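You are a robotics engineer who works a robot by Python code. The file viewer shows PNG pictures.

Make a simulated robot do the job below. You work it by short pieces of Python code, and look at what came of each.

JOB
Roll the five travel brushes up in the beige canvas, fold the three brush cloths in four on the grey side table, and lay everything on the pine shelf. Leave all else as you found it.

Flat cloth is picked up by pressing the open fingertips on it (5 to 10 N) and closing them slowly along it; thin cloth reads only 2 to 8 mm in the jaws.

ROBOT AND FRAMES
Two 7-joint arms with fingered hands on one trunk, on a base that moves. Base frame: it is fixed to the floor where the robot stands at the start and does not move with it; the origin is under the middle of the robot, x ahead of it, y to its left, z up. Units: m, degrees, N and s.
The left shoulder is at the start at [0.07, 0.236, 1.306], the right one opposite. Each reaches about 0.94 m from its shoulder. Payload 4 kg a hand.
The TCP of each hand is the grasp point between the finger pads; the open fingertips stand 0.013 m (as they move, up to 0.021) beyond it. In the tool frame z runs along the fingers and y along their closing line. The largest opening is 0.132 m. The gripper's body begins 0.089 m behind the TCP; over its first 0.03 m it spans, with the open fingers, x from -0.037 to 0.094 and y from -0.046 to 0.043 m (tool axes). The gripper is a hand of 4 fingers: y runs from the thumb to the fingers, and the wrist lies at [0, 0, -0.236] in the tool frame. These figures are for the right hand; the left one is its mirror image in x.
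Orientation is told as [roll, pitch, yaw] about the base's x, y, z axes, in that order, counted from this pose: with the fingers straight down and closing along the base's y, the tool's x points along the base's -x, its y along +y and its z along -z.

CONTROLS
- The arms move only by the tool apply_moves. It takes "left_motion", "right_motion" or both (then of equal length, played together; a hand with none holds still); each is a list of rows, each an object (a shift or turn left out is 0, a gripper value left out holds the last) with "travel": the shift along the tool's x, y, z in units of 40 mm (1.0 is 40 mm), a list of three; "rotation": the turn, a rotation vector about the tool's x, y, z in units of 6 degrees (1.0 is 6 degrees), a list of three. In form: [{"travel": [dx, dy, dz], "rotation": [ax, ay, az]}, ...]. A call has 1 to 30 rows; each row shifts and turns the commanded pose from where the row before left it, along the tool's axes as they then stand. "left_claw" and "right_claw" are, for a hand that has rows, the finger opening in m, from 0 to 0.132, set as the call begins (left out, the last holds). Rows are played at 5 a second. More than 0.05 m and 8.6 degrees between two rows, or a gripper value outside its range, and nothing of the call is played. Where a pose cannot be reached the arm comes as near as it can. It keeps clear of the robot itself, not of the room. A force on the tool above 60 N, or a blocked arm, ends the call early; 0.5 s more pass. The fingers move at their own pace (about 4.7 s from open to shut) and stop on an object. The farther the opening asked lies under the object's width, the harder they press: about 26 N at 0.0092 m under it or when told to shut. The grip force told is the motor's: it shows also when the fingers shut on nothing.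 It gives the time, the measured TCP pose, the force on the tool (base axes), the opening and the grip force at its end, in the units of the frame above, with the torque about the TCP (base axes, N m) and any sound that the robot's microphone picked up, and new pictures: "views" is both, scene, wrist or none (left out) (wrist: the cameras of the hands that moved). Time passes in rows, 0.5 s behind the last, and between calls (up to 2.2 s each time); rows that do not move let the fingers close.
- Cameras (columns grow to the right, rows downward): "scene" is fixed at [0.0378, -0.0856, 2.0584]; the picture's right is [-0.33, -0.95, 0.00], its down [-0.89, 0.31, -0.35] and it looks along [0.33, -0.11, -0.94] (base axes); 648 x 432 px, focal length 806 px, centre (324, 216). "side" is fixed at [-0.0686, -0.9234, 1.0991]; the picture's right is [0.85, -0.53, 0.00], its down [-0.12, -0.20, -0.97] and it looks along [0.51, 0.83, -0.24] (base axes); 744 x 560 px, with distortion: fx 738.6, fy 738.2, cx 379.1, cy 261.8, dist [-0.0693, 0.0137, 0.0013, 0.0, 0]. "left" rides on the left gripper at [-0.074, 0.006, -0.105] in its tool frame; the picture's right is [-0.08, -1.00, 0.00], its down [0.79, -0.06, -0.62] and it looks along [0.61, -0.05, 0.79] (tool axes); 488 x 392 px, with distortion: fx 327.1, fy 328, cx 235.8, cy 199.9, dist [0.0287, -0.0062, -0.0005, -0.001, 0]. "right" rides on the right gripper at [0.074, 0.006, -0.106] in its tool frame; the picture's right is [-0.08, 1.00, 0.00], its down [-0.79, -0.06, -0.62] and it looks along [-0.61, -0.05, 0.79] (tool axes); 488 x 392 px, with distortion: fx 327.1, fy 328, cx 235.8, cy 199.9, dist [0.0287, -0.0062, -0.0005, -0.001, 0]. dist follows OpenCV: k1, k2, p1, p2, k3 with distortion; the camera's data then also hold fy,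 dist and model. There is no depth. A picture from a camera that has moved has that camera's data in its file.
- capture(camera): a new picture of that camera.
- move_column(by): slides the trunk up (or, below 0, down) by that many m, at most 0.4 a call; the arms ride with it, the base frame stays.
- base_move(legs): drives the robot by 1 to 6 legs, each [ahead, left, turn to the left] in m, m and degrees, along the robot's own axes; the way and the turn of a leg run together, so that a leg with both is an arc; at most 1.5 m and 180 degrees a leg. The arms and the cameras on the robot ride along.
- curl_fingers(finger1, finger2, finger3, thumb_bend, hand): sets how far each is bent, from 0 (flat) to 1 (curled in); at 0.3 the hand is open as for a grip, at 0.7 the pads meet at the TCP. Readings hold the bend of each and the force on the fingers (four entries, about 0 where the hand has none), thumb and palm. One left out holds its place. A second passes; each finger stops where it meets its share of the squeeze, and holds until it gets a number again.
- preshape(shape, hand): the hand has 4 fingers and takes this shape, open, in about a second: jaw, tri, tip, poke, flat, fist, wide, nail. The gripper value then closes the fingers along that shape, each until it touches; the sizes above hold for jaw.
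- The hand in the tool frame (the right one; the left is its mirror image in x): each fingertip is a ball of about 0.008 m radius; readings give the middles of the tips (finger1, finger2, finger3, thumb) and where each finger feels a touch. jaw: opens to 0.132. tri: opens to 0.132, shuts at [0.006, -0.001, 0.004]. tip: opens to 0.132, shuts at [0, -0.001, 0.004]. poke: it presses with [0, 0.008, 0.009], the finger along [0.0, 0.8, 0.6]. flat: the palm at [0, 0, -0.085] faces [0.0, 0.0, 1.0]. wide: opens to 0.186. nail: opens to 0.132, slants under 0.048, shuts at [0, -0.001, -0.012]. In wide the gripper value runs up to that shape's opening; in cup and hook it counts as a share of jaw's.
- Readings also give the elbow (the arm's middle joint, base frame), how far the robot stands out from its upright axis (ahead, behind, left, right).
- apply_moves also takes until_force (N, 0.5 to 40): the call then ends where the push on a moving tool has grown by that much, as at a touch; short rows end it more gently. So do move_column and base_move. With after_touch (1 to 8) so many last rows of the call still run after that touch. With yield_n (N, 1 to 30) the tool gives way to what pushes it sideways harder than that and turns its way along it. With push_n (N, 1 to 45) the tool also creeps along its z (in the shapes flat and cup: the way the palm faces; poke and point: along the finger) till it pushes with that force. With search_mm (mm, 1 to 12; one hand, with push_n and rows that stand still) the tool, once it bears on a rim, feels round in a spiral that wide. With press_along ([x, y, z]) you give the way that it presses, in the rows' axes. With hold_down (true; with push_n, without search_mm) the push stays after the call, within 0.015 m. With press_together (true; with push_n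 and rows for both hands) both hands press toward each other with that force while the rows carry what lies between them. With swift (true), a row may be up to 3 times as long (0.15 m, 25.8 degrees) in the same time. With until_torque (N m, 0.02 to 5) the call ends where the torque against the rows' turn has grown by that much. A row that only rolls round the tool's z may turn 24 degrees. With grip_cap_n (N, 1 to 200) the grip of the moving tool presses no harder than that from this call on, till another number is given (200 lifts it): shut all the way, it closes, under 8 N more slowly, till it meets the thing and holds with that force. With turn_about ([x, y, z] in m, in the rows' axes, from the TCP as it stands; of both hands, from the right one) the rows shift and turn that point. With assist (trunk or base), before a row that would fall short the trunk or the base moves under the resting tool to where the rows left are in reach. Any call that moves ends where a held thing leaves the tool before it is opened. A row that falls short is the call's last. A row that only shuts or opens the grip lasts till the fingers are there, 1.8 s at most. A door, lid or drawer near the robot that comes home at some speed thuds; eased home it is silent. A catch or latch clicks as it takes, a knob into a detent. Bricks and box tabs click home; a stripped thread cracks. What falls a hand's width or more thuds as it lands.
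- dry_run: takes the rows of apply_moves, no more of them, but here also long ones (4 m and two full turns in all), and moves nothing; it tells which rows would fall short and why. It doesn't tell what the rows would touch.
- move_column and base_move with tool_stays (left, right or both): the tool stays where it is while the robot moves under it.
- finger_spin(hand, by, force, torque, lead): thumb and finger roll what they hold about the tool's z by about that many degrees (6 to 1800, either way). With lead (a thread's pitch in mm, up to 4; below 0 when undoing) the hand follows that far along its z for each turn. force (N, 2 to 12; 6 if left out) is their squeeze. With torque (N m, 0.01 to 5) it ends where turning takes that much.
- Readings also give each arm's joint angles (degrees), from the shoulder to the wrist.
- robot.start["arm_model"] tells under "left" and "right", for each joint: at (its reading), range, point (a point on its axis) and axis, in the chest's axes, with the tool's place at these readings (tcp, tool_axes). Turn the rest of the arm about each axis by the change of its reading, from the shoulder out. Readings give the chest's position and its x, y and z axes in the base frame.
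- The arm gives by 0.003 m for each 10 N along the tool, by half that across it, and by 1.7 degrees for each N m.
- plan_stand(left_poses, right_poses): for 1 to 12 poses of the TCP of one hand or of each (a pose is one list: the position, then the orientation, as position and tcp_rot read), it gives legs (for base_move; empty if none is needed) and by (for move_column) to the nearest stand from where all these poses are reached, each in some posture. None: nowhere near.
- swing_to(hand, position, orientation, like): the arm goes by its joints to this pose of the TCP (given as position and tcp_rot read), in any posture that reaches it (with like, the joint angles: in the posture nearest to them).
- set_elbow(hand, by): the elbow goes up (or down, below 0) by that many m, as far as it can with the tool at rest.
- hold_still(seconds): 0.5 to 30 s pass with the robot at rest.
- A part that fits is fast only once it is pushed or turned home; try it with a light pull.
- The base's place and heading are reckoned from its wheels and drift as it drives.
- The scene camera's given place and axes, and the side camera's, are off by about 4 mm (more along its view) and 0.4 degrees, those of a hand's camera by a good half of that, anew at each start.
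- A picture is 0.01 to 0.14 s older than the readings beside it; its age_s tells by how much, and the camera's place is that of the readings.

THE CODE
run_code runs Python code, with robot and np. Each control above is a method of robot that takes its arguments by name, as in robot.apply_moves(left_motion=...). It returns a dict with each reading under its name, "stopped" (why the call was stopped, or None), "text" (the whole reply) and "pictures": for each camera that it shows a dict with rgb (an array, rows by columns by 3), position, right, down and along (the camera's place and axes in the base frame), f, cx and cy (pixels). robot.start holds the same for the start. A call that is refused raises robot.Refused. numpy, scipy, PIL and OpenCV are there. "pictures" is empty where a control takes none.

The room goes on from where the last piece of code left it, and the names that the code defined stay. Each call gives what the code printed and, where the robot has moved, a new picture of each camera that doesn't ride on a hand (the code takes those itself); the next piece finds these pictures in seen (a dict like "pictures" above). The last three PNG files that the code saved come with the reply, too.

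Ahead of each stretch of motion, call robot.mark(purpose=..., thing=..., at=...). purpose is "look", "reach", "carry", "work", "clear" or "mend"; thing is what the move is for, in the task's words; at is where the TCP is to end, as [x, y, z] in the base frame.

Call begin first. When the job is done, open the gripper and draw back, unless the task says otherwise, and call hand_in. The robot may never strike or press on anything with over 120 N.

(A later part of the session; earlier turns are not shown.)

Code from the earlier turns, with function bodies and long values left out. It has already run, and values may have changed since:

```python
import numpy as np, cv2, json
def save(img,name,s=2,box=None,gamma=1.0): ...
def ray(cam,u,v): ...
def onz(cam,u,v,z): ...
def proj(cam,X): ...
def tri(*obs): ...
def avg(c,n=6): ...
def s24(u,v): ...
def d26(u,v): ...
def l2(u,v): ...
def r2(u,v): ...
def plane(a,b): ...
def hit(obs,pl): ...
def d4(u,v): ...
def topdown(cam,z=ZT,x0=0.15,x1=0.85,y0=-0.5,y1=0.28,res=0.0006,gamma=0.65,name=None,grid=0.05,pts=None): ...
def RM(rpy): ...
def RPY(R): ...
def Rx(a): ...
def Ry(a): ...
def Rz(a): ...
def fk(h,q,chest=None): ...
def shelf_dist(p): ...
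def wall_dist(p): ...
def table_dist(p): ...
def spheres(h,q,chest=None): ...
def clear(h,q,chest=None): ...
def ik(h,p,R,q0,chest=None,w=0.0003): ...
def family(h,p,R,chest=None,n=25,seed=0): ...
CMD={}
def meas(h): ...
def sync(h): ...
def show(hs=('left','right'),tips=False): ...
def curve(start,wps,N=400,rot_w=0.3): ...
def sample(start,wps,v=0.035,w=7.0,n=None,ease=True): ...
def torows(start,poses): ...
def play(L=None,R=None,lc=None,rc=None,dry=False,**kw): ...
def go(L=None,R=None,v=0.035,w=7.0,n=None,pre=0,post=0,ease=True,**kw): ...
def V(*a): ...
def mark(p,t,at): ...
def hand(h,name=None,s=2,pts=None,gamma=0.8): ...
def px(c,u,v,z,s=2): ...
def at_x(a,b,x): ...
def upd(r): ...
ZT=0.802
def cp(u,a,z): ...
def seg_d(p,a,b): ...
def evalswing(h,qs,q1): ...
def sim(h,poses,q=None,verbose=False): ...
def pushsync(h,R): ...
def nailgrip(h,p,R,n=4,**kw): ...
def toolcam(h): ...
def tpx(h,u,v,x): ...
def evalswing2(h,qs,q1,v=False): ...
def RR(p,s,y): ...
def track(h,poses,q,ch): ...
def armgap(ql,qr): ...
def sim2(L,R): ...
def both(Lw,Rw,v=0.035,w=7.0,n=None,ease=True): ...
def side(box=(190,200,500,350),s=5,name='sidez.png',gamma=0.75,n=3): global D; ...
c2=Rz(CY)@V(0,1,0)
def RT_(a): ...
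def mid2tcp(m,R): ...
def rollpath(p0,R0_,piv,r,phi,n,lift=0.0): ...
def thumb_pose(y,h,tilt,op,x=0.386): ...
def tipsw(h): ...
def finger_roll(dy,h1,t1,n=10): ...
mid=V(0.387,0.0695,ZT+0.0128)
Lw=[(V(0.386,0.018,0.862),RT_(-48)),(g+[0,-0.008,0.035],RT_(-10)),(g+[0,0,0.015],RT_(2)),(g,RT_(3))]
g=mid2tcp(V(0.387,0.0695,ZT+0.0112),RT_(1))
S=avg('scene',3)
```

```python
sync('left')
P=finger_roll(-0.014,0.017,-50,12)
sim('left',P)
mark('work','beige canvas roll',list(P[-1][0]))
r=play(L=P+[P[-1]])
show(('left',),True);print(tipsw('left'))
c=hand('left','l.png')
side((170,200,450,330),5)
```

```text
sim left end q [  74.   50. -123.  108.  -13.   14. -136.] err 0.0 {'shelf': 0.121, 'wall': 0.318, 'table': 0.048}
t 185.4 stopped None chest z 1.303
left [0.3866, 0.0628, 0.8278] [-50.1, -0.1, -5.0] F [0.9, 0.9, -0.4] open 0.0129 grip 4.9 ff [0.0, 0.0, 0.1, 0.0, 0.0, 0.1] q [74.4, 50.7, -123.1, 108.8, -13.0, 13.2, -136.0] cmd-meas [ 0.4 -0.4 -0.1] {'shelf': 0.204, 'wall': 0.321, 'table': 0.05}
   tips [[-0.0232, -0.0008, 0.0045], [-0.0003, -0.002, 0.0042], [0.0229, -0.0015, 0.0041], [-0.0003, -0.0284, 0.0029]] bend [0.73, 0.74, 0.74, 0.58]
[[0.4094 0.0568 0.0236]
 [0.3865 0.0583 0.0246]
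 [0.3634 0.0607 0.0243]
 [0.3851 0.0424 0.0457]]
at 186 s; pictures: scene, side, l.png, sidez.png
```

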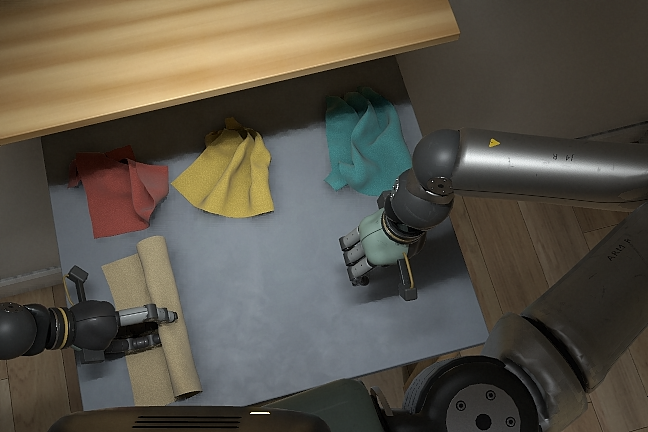

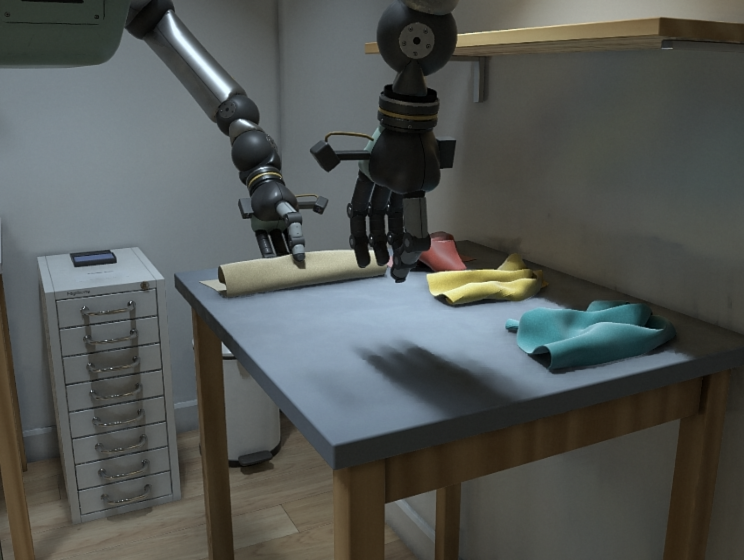

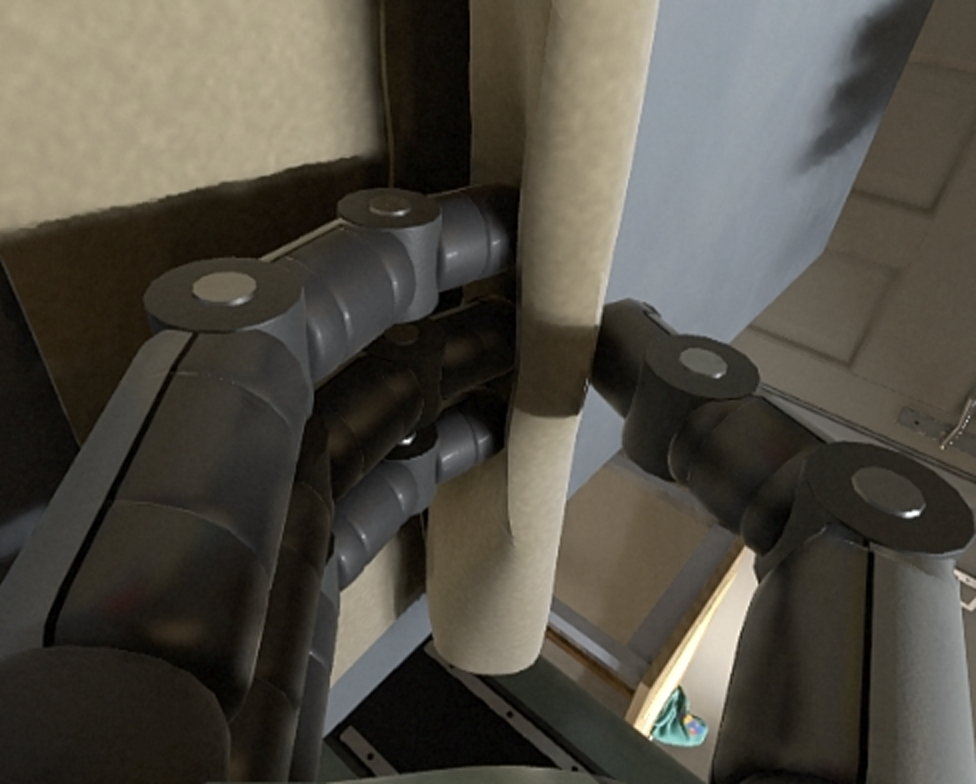

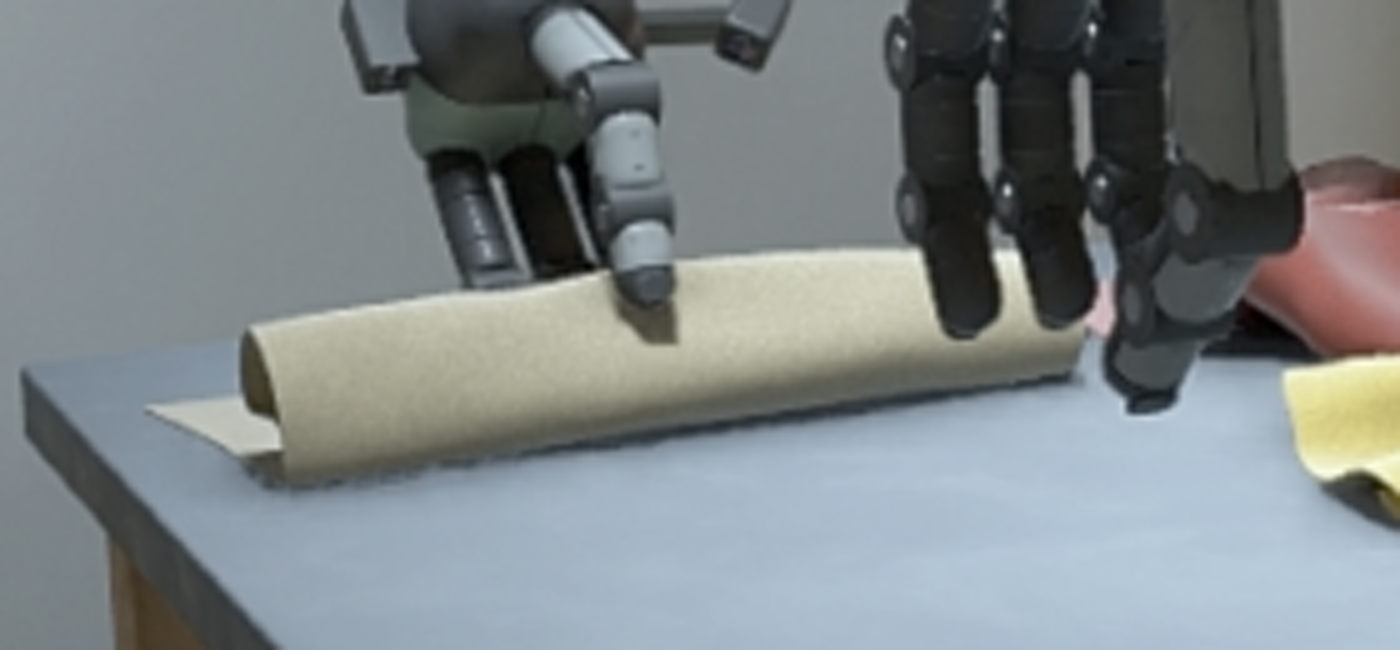

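```python
S=avg('scene',3)
topdown(S,ZT+0.002,0.2,0.62,-0.1,0.26,0.0004,name='td.png')
c=hand('left','l.png',gamma=0.5)
side((195,245,275,305),14)
```

```text
at 186 s; pictures: td.png, l.png, sidez.png
```

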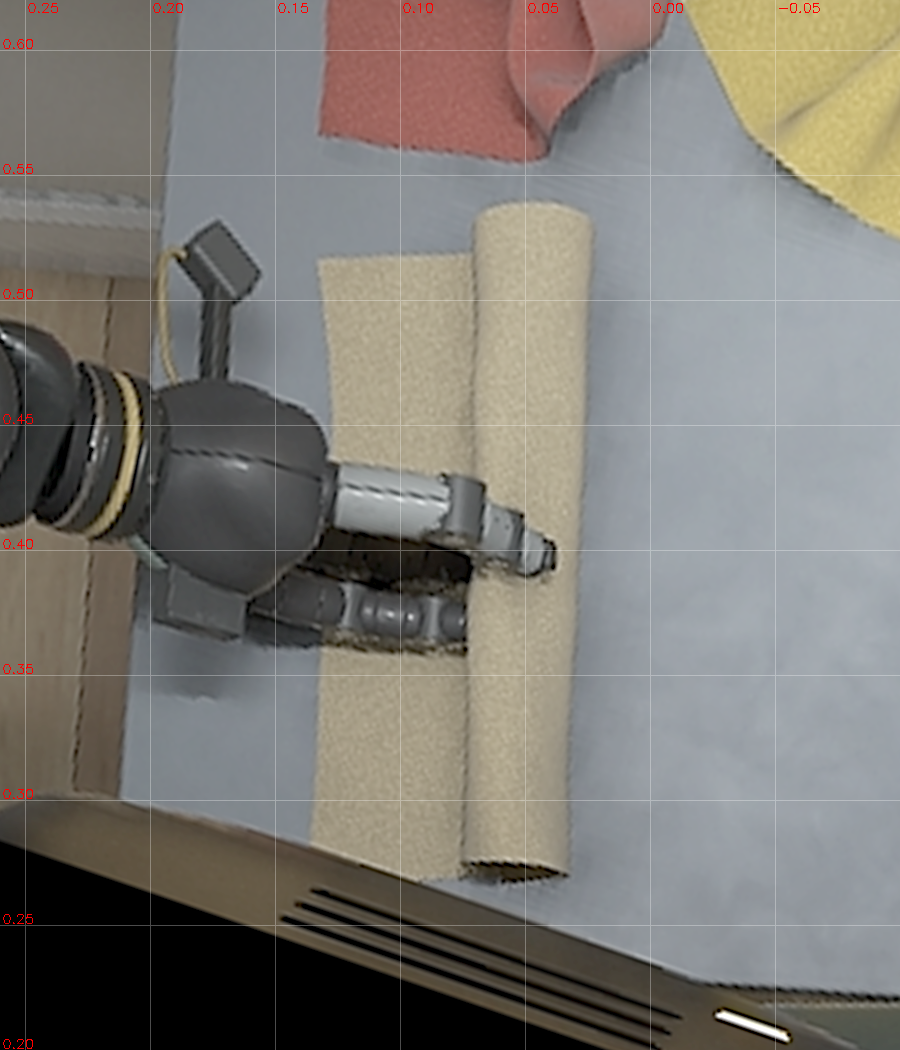

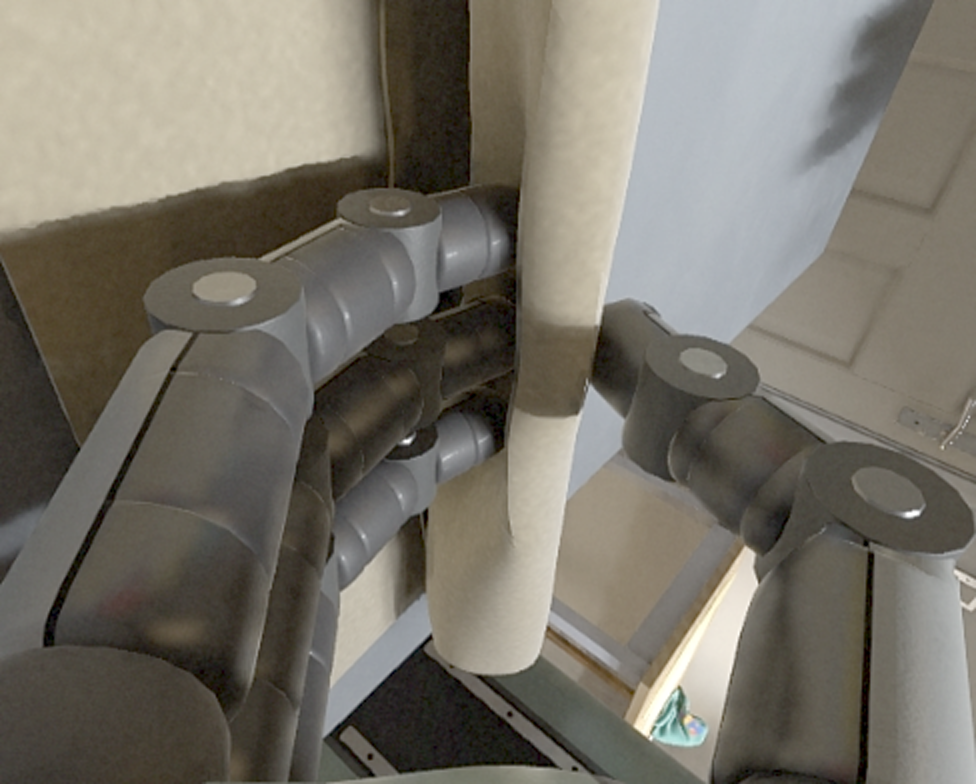

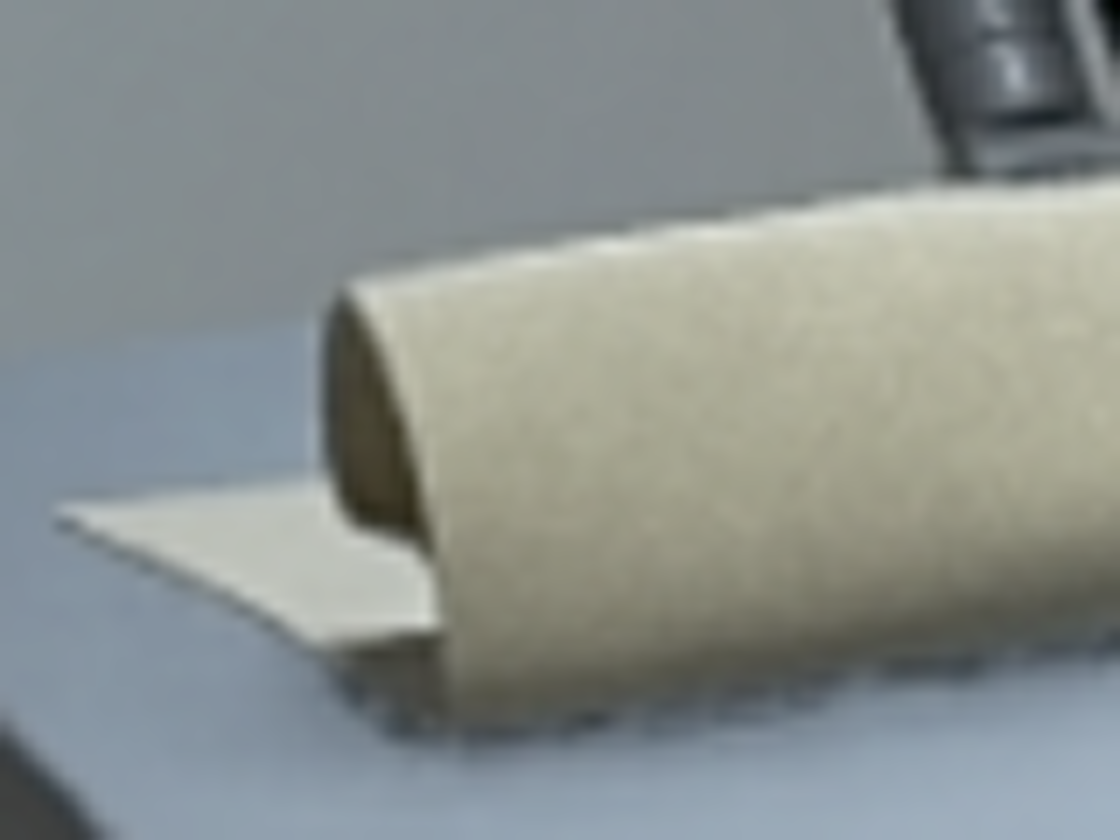

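```python
sync('left')
p,R=meas('left')
T0=p+R@V(0,-(0.0129/2+0.0095),0.0035);print(T0,T0[2]-ZT)
# x parameter so that the pose is continuous
x0=(T0-c2*T0[1]/c2[1])[0]
ops=[.019,.0245,.03,.0355,.04,.04,.04];tilts=[-45,-38,-31,-25,-19,-15,-13]
dy=np.array([0,1.5,3.5,6,8.5,10,11])*1e-3;dh=np.array([0,.5,1.5,2.5,3.5,4.5,5])*1e-3
P=[thumb_pose(T0[1]+a,T0[2]-ZT-b,t,o,x0) for a,b,t,o in zip(dy,dh,tilts,ops)]
for (pp,RR),o in zip(P,ops): print(pp.round(4),(pp+RR@V(0,o/2+0.008,0.005)-[0,0,ZT]).round(4))
mark('work','beige canvas roll',list(P[-1][0]))
r=play(L=P,lc=0.04)
show(('left',),True);print(tipsw('left'))
c=hand('left','l.png',gamma=0.6)
S=avg('scene',3)
topdown(S,ZT+0.005,0.2,0.62,-0.1,0.26,0.0004,name='td.png')
side((170,220,430,320),5)
```

```text
[0.38545691 0.04993447 0.8377912 ] 0.035791195243482066
[0.3868 0.0658 0.8268] [0.3876 0.0746 0.0089]
[0.3873 0.0707 0.8267] [0.3884 0.0835 0.0083]
[0.3878 0.0762 0.8267] [0.3892 0.0932 0.0085]
[0.3883 0.082  0.8269] [0.3901 0.1032 0.0095]
[0.3887 0.0874 0.828 ] [0.3909 0.1121 0.0122]
[0.3889 0.0892 0.829 ] [0.3911 0.1149 0.015 ]
[0.389  0.0904 0.8296] [0.3913 0.1164 0.0164]
t 187.4 stopped None chest z 1.3032
left [0.3887, 0.0896, 0.8299] [-13.3, 0.0, -4.9] F [-0.2, 0.2, -0.4] open 0.0402 grip 0.1 ff [0.0, 0.0, 0.0, 0.0, 0.0, 0.1] q [89.4, 33.1, -124.2, 117.5, -45.6, -12.0, -108.0] cmd-meas [ 0.3  0.8 -0.3] {'shelf': 0.127, 'wall': 0.323, 'table': 0.088}
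   tips [[-0.0232, 0.0279, 0.0052], [0.0001, 0.0286, 0.0046], [0.0233, 0.0285, 0.0048], [-0.0001, -0.0302, 0.0041]] bend [0.58, 0.58, 0.58, 0.58]
[[0.414  0.1135 0.0164]
 [0.3909 0.1163 0.0168]
 [0.3678 0.1181 0.0167]
 [0.3862 0.0594 0.0309]]
at 187 s; pictures: scene, side, l.png, td.png, sidez.png
```

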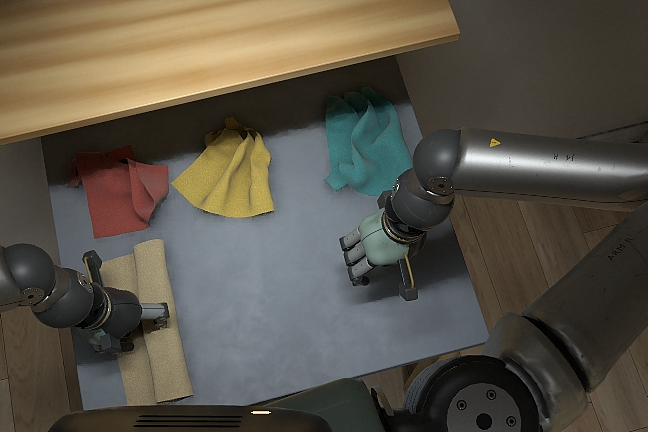

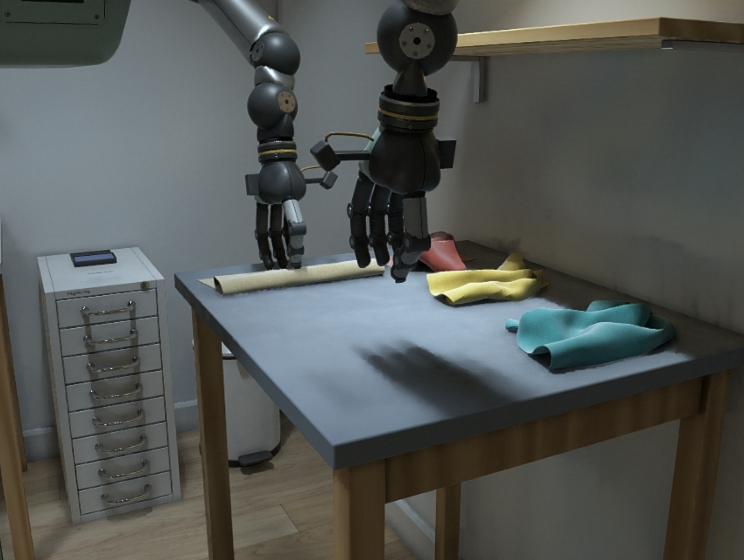

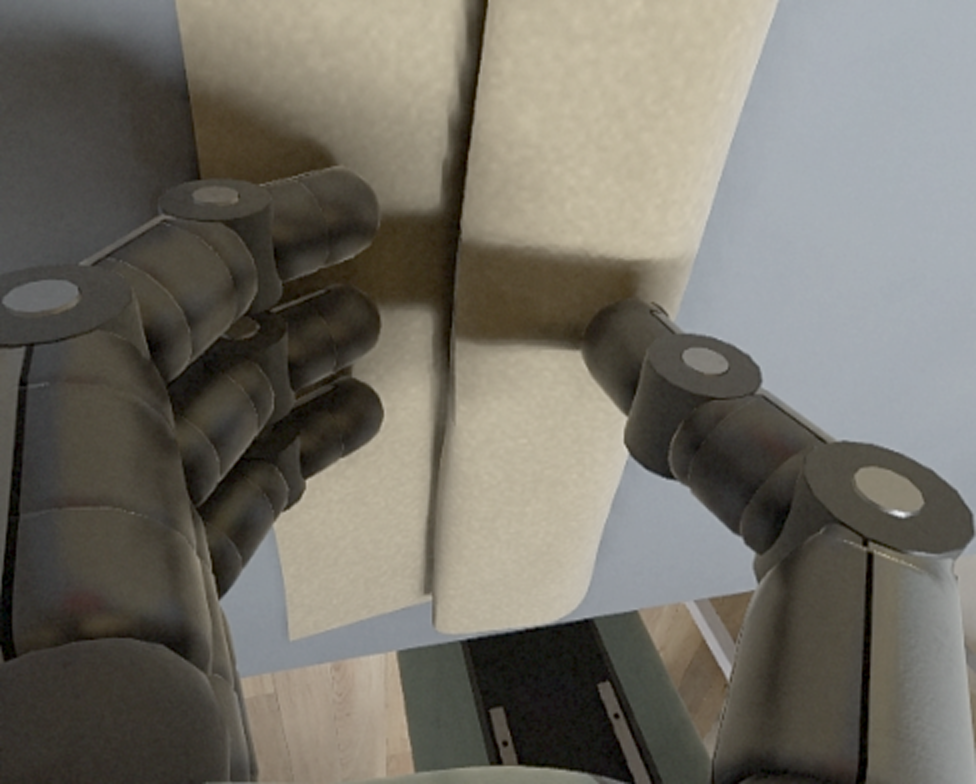

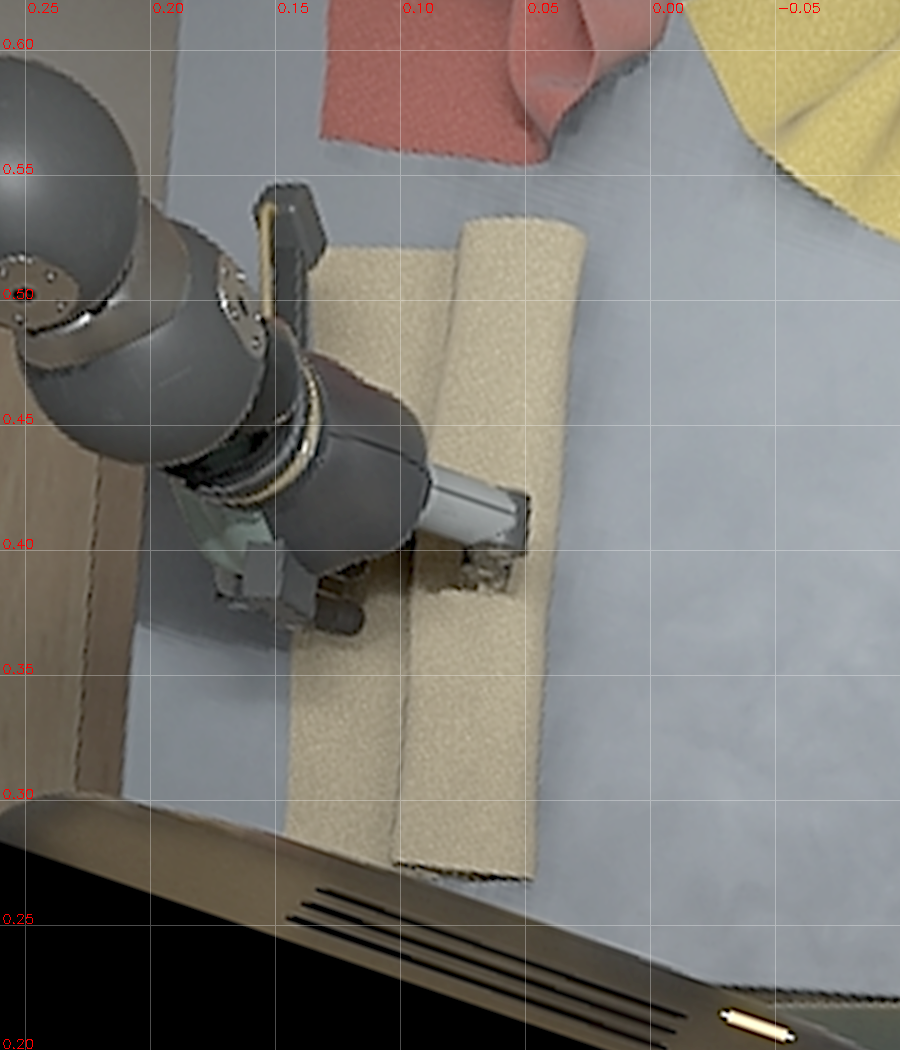

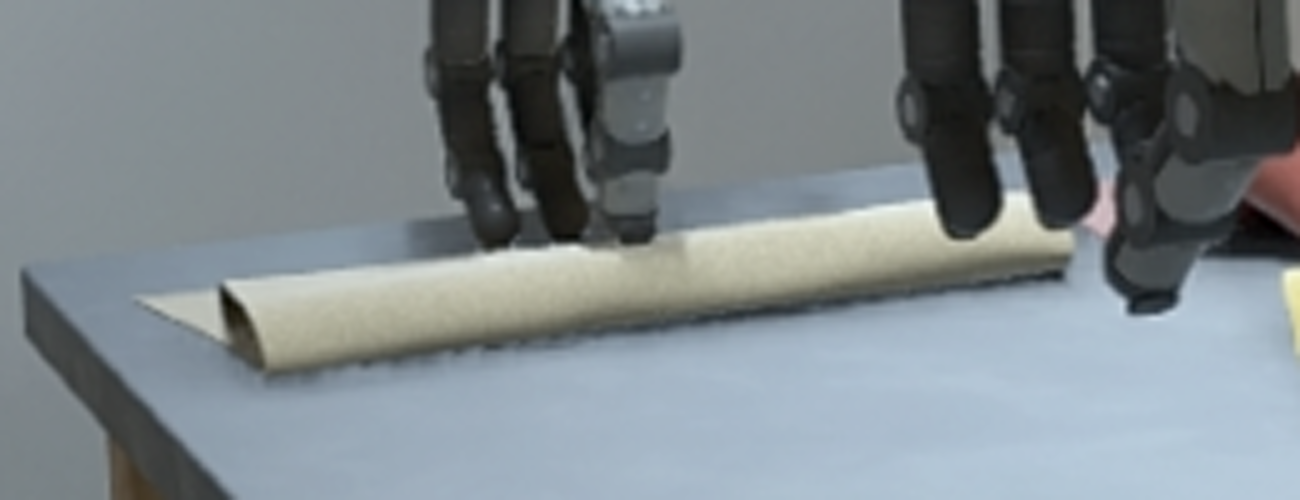

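```python
sync('left')
p,R=meas('left')
x0=(p-c2*p[1]/c2[1])[0]
A=thumb_pose(0.072,0.030,-10,0.04,x0);B=thumb_pose(0.073,0.0165,-9,0.04,x0)
for pp,RR in (A,B): print(pp.round(4),(pp+RR@V(0,0.028,0.005)-[0,0,ZT]).round(4))
mark('mend','beige canvas',list(B[0]))
r=play(L=sample(CMD['left'],[A,B],0.008,3,6),until_force=2.5)
show(('left',),True);print(tipsw('left'))
c=hand('left','l.png',gamma=0.6)
```

```text
[0.3897 0.1015 0.8303] [0.3921 0.1282 0.0185]
[0.3898 0.1026 0.8173] [0.3922 0.1293 0.006 ]
t 189.2 stopped stopped in row 6 (left hand): the force on the tool changed by as much as was asked; the commanded pose now lies on the row's line, as far along as the tool got chest z 1.3033
left [0.3896, 0.1024, 0.8232] [-9.5, 0.1, -4.9] F [0.0, 0.5, 1.2] open 0.0405 grip 0.1 ff [0.1, 0.0, 0.1, 0.0, 0.0, 0.0] q [89.6, 31.4, -124.8, 116.7, -48.6, -12.8, -106.2] cmd-meas [0. 0. 0.] {'shelf': 0.125, 'wall': 0.322, 'table': 0.083}
   tips [[-0.0232, 0.0279, 0.0052], [0.0001, 0.0286, 0.0046], [0.0233, 0.0285, 0.0048], [-0.0001, -0.0302, 0.0041]] bend [0.58, 0.58, 0.58, 0.58]
[[0.415  0.127  0.0114]
 [0.3918 0.1298 0.0119]
 [0.3687 0.1316 0.0118]
 [0.3871 0.072  0.0221]]
at 189 s; pictures: scene, side, l.png
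```

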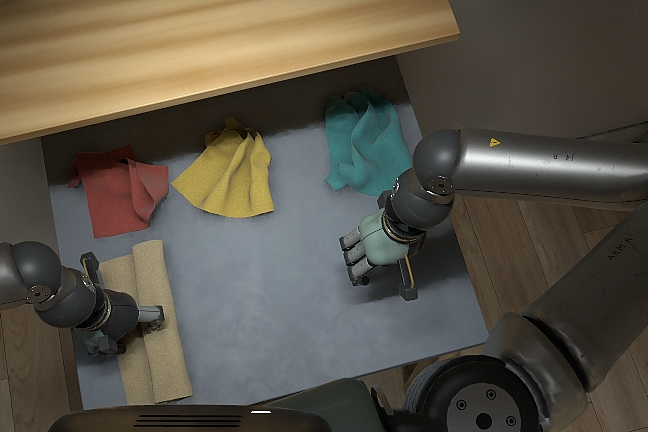

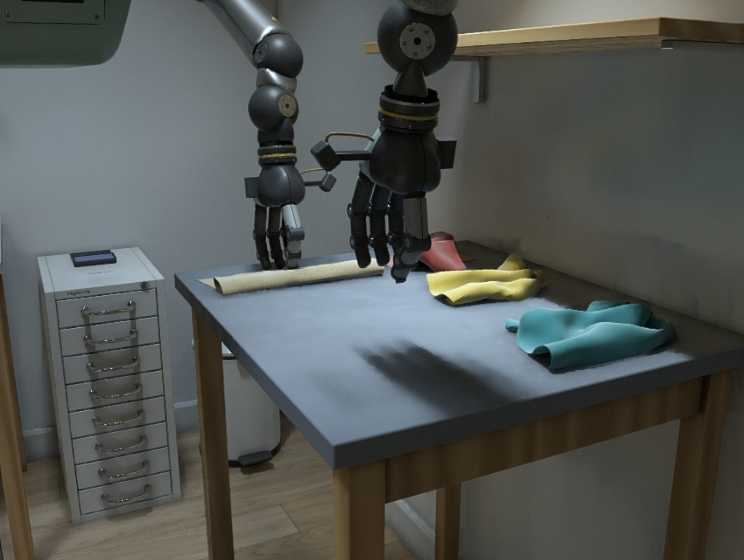

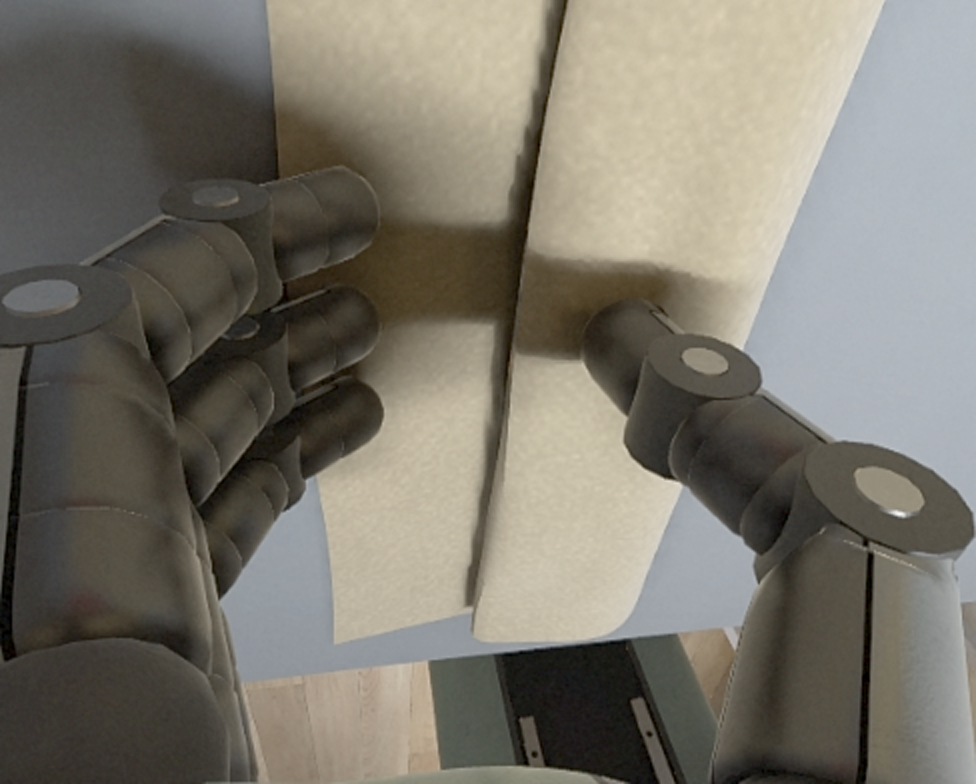

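```python
sync('left')
p,R=meas('left')
n=18;P=[]
for i in range(1,n+1):
    t=max(0,(i-2))/(n-2);t=t*t*(3-2*t)
    op=min(0.085,0.0405+0.0056*max(0,i-1))
    tl=-np.degrees(np.arcsin(0.0125/(op+0.0175)))
    P.append((p+V(-0.018,-0.105,0)*t+V(0,0,-0.001),RT_(tl)))
sim('left',P)
mark('mend','beige canvas',list(P[-1][0]))
r=play(L=P,lc=0.085,push_n=2.5)
show(('left',),True);print(tipsw('left'))
c=hand('left','l.png',gamma=0.6)
S=avg('scene',3)
topdown(S,ZT+0.005,0.2,0.62,-0.2,0.16,0.0004,name='td.png')
side((190,220,470,340),5)
```

```text
sim left end q [  86.   12. -119.  109.  -55.  -13.  -91.] err 0.0 {'shelf': 0.123, 'wall': 0.319, 'table': 0.08}
t 193.2 stopped None chest z 1.3036
left [0.3714, -0.0022, 0.8209] [-6.3, -0.1, -5.2] F [-0.3, 1.3, 0.9] open 0.0855 grip 0.1 ff [0.0, 0.1, 0.0, 0.0, 0.0, 0.0] q [85.9, 11.9, -118.9, 110.0, -56.4, -13.8, -91.0] cmd-meas [0. 0. 0.] {'shelf': 0.13, 'wall': 0.334, 'table': 0.082}
   tips [[-0.0229, 0.0509, 0.0046], [0.0, 0.0506, 0.0052], [0.0237, 0.0515, 0.0048], [-0.0008, -0.0516, 0.0029]] bend [0.44, 0.44, 0.44, 0.44]
[[ 0.3988  0.0456  0.0088]
 [ 0.3759  0.0473  0.0082]
 [ 0.3524  0.0504  0.0084]
 [ 0.3675 -0.0537  0.0217]]
at 193 s; pictures: scene, side, l.png, td.png, sidez.png
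```

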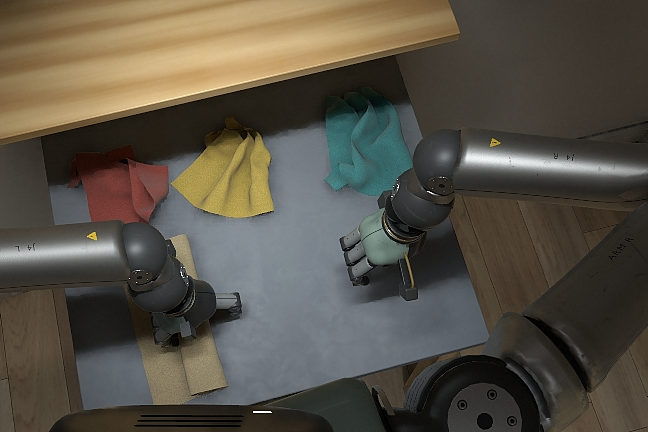

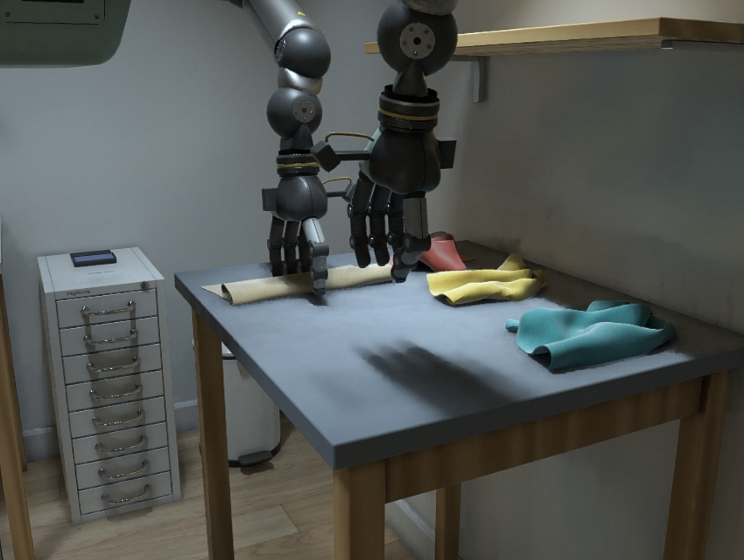

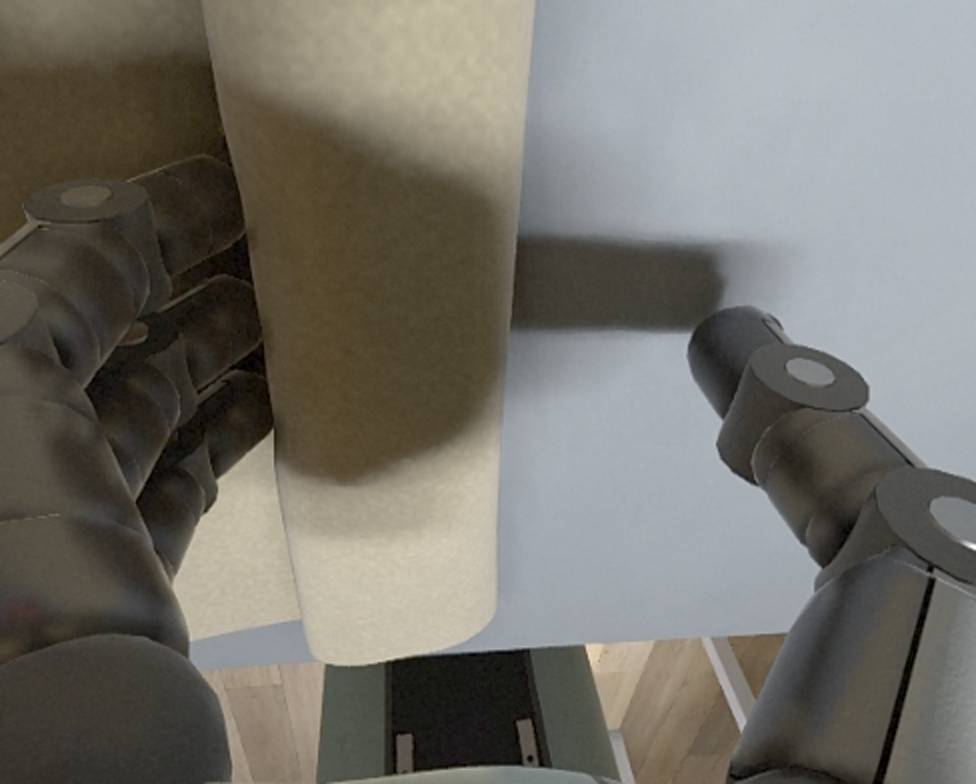

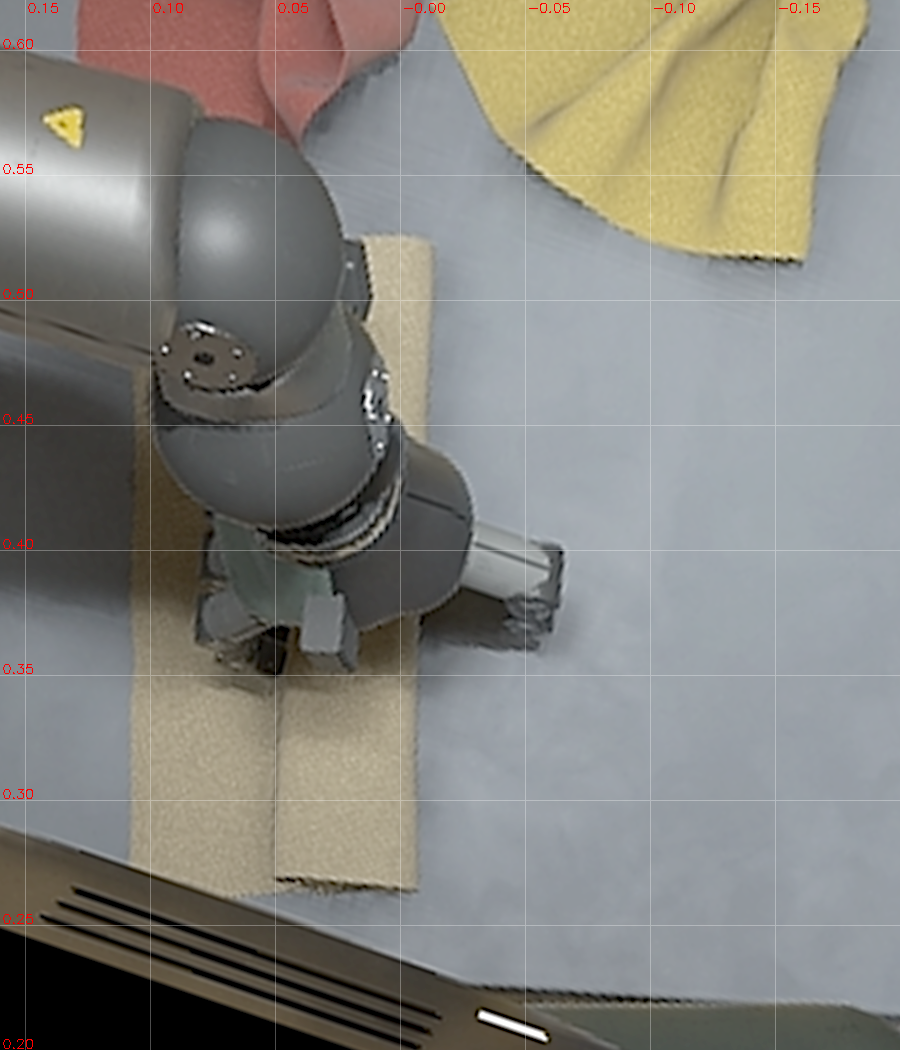

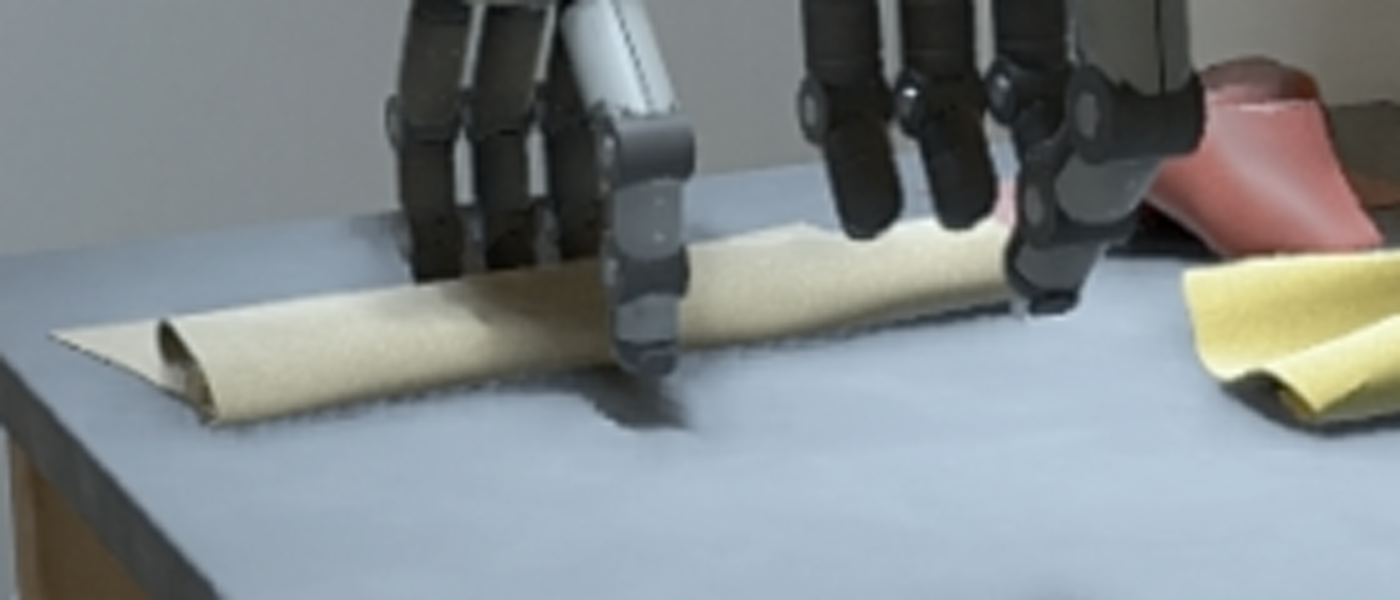

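```python
sync('left')
p,R=meas('left')
Rp=RM([-1.5,0,-2])
A=(p+V(-0.008,-0.05,0.0008),R)
L1=sample(CMD['left'],[A],0.01,7,7)
Lw=[(A[0]+V(0.003,0.014,0.004),R),(A[0]+V(0.02,0.04,0.035),None),(V(0.474,0.028,0.845),Rp)]
Rw=[(V(0.305,-0.12,0.90),None),(V(0.296,0.0,0.87),None),(V(0.296,0.033,0.845),Rp)]
L2=sample(A,Lw,0.03,7,14);R2=sample(CMD['right'],Rw,0.03,7,19)
R2=[CMD['right']]*2+R2
LL=L1+L2
print(len(LL),len(R2));sim2(LL,R2)
for i in range(0,21,2): print(LL[i][0].round(3),R2[i][0].round(3))
```

```text
21 21
gap 0.045 shelf 0.048 table 0.08 err 0.0 [  91.   11. -118.   94.  -60.   -1. -100.] [  84.   -2. -114.  113.  -71.  -14.  116.]
[ 0.371 -0.006  0.821] [ 0.35 -0.27  0.91]
[ 0.368 -0.023  0.821] [ 0.347 -0.262  0.91 ]
[ 0.365 -0.041  0.822] [ 0.333 -0.229  0.909]
[ 0.363 -0.052  0.822] [ 0.321 -0.192  0.907]
[ 0.367 -0.037  0.827] [ 0.311 -0.155  0.904]
[ 0.375 -0.022  0.846] [ 0.305 -0.117  0.9  ]
[ 0.389 -0.007  0.857] [ 0.301 -0.079  0.893]
[0.411 0.007 0.856] [ 0.298 -0.041  0.884]
[0.434 0.017 0.853] [ 0.296 -0.004  0.872]
[0.458 0.024 0.849] [0.296 0.022 0.856]
[0.474 0.028 0.845] [0.296 0.033 0.845]
at 193 s; pictures: none, as the robot has not moved
```

```python
L1=sample(CMD['left'],[A],0.01,7,7)+[(A[0]+V(0.001,0.008,0.002),R),(A[0]+V(0.003,0.018,0.010),R),(A[0]+V(0.008,0.028,0.024),R)]
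mark('mend','beige canvas',list(L1[-1][0]))
r=play(L=L1)
show(('left',),True);print(tipsw('left'))
c=hand('left','l.png',gamma=0.6)
S=avg('scene',3)
topdown(S,ZT+0.003,0.2,0.62,-0.2,0.16,0.0004,name='td.png')
side((210,220,490,340),5)
```

```text
t 195.6 stopped None chest z 1.3036
left [0.3712, -0.0239, 0.846] [-6.5, -0.1, -5.2] F [-0.3, 0.6, -0.2] open 0.0852 grip 0.0 ff [0.0, 0.0, 0.1, 0.0, 0.0, 0.0] q [87.7, 9.6, -115.7, 110.3, -59.4, -11.6, -87.6] cmd-meas [ 0.2 -0.3 -0.3] {'shelf': 0.133, 'wall': 0.332, 'table': 0.107}
   tips [[-0.0229, 0.0509, 0.0046], [0.0, 0.0506, 0.0052], [0.023, 0.0498, 0.0046], [-0.0008, -0.0516, 0.0029]] bend [0.44, 0.44, 0.44, 0.44]
[[ 0.3986  0.0239  0.0337]
 [ 0.3757  0.0256  0.0331]
 [ 0.3527  0.0269  0.0338]
 [ 0.3673 -0.0754  0.047 ]]
at 196 s; pictures: scene, side, l.png, td.png, sidez.png
```

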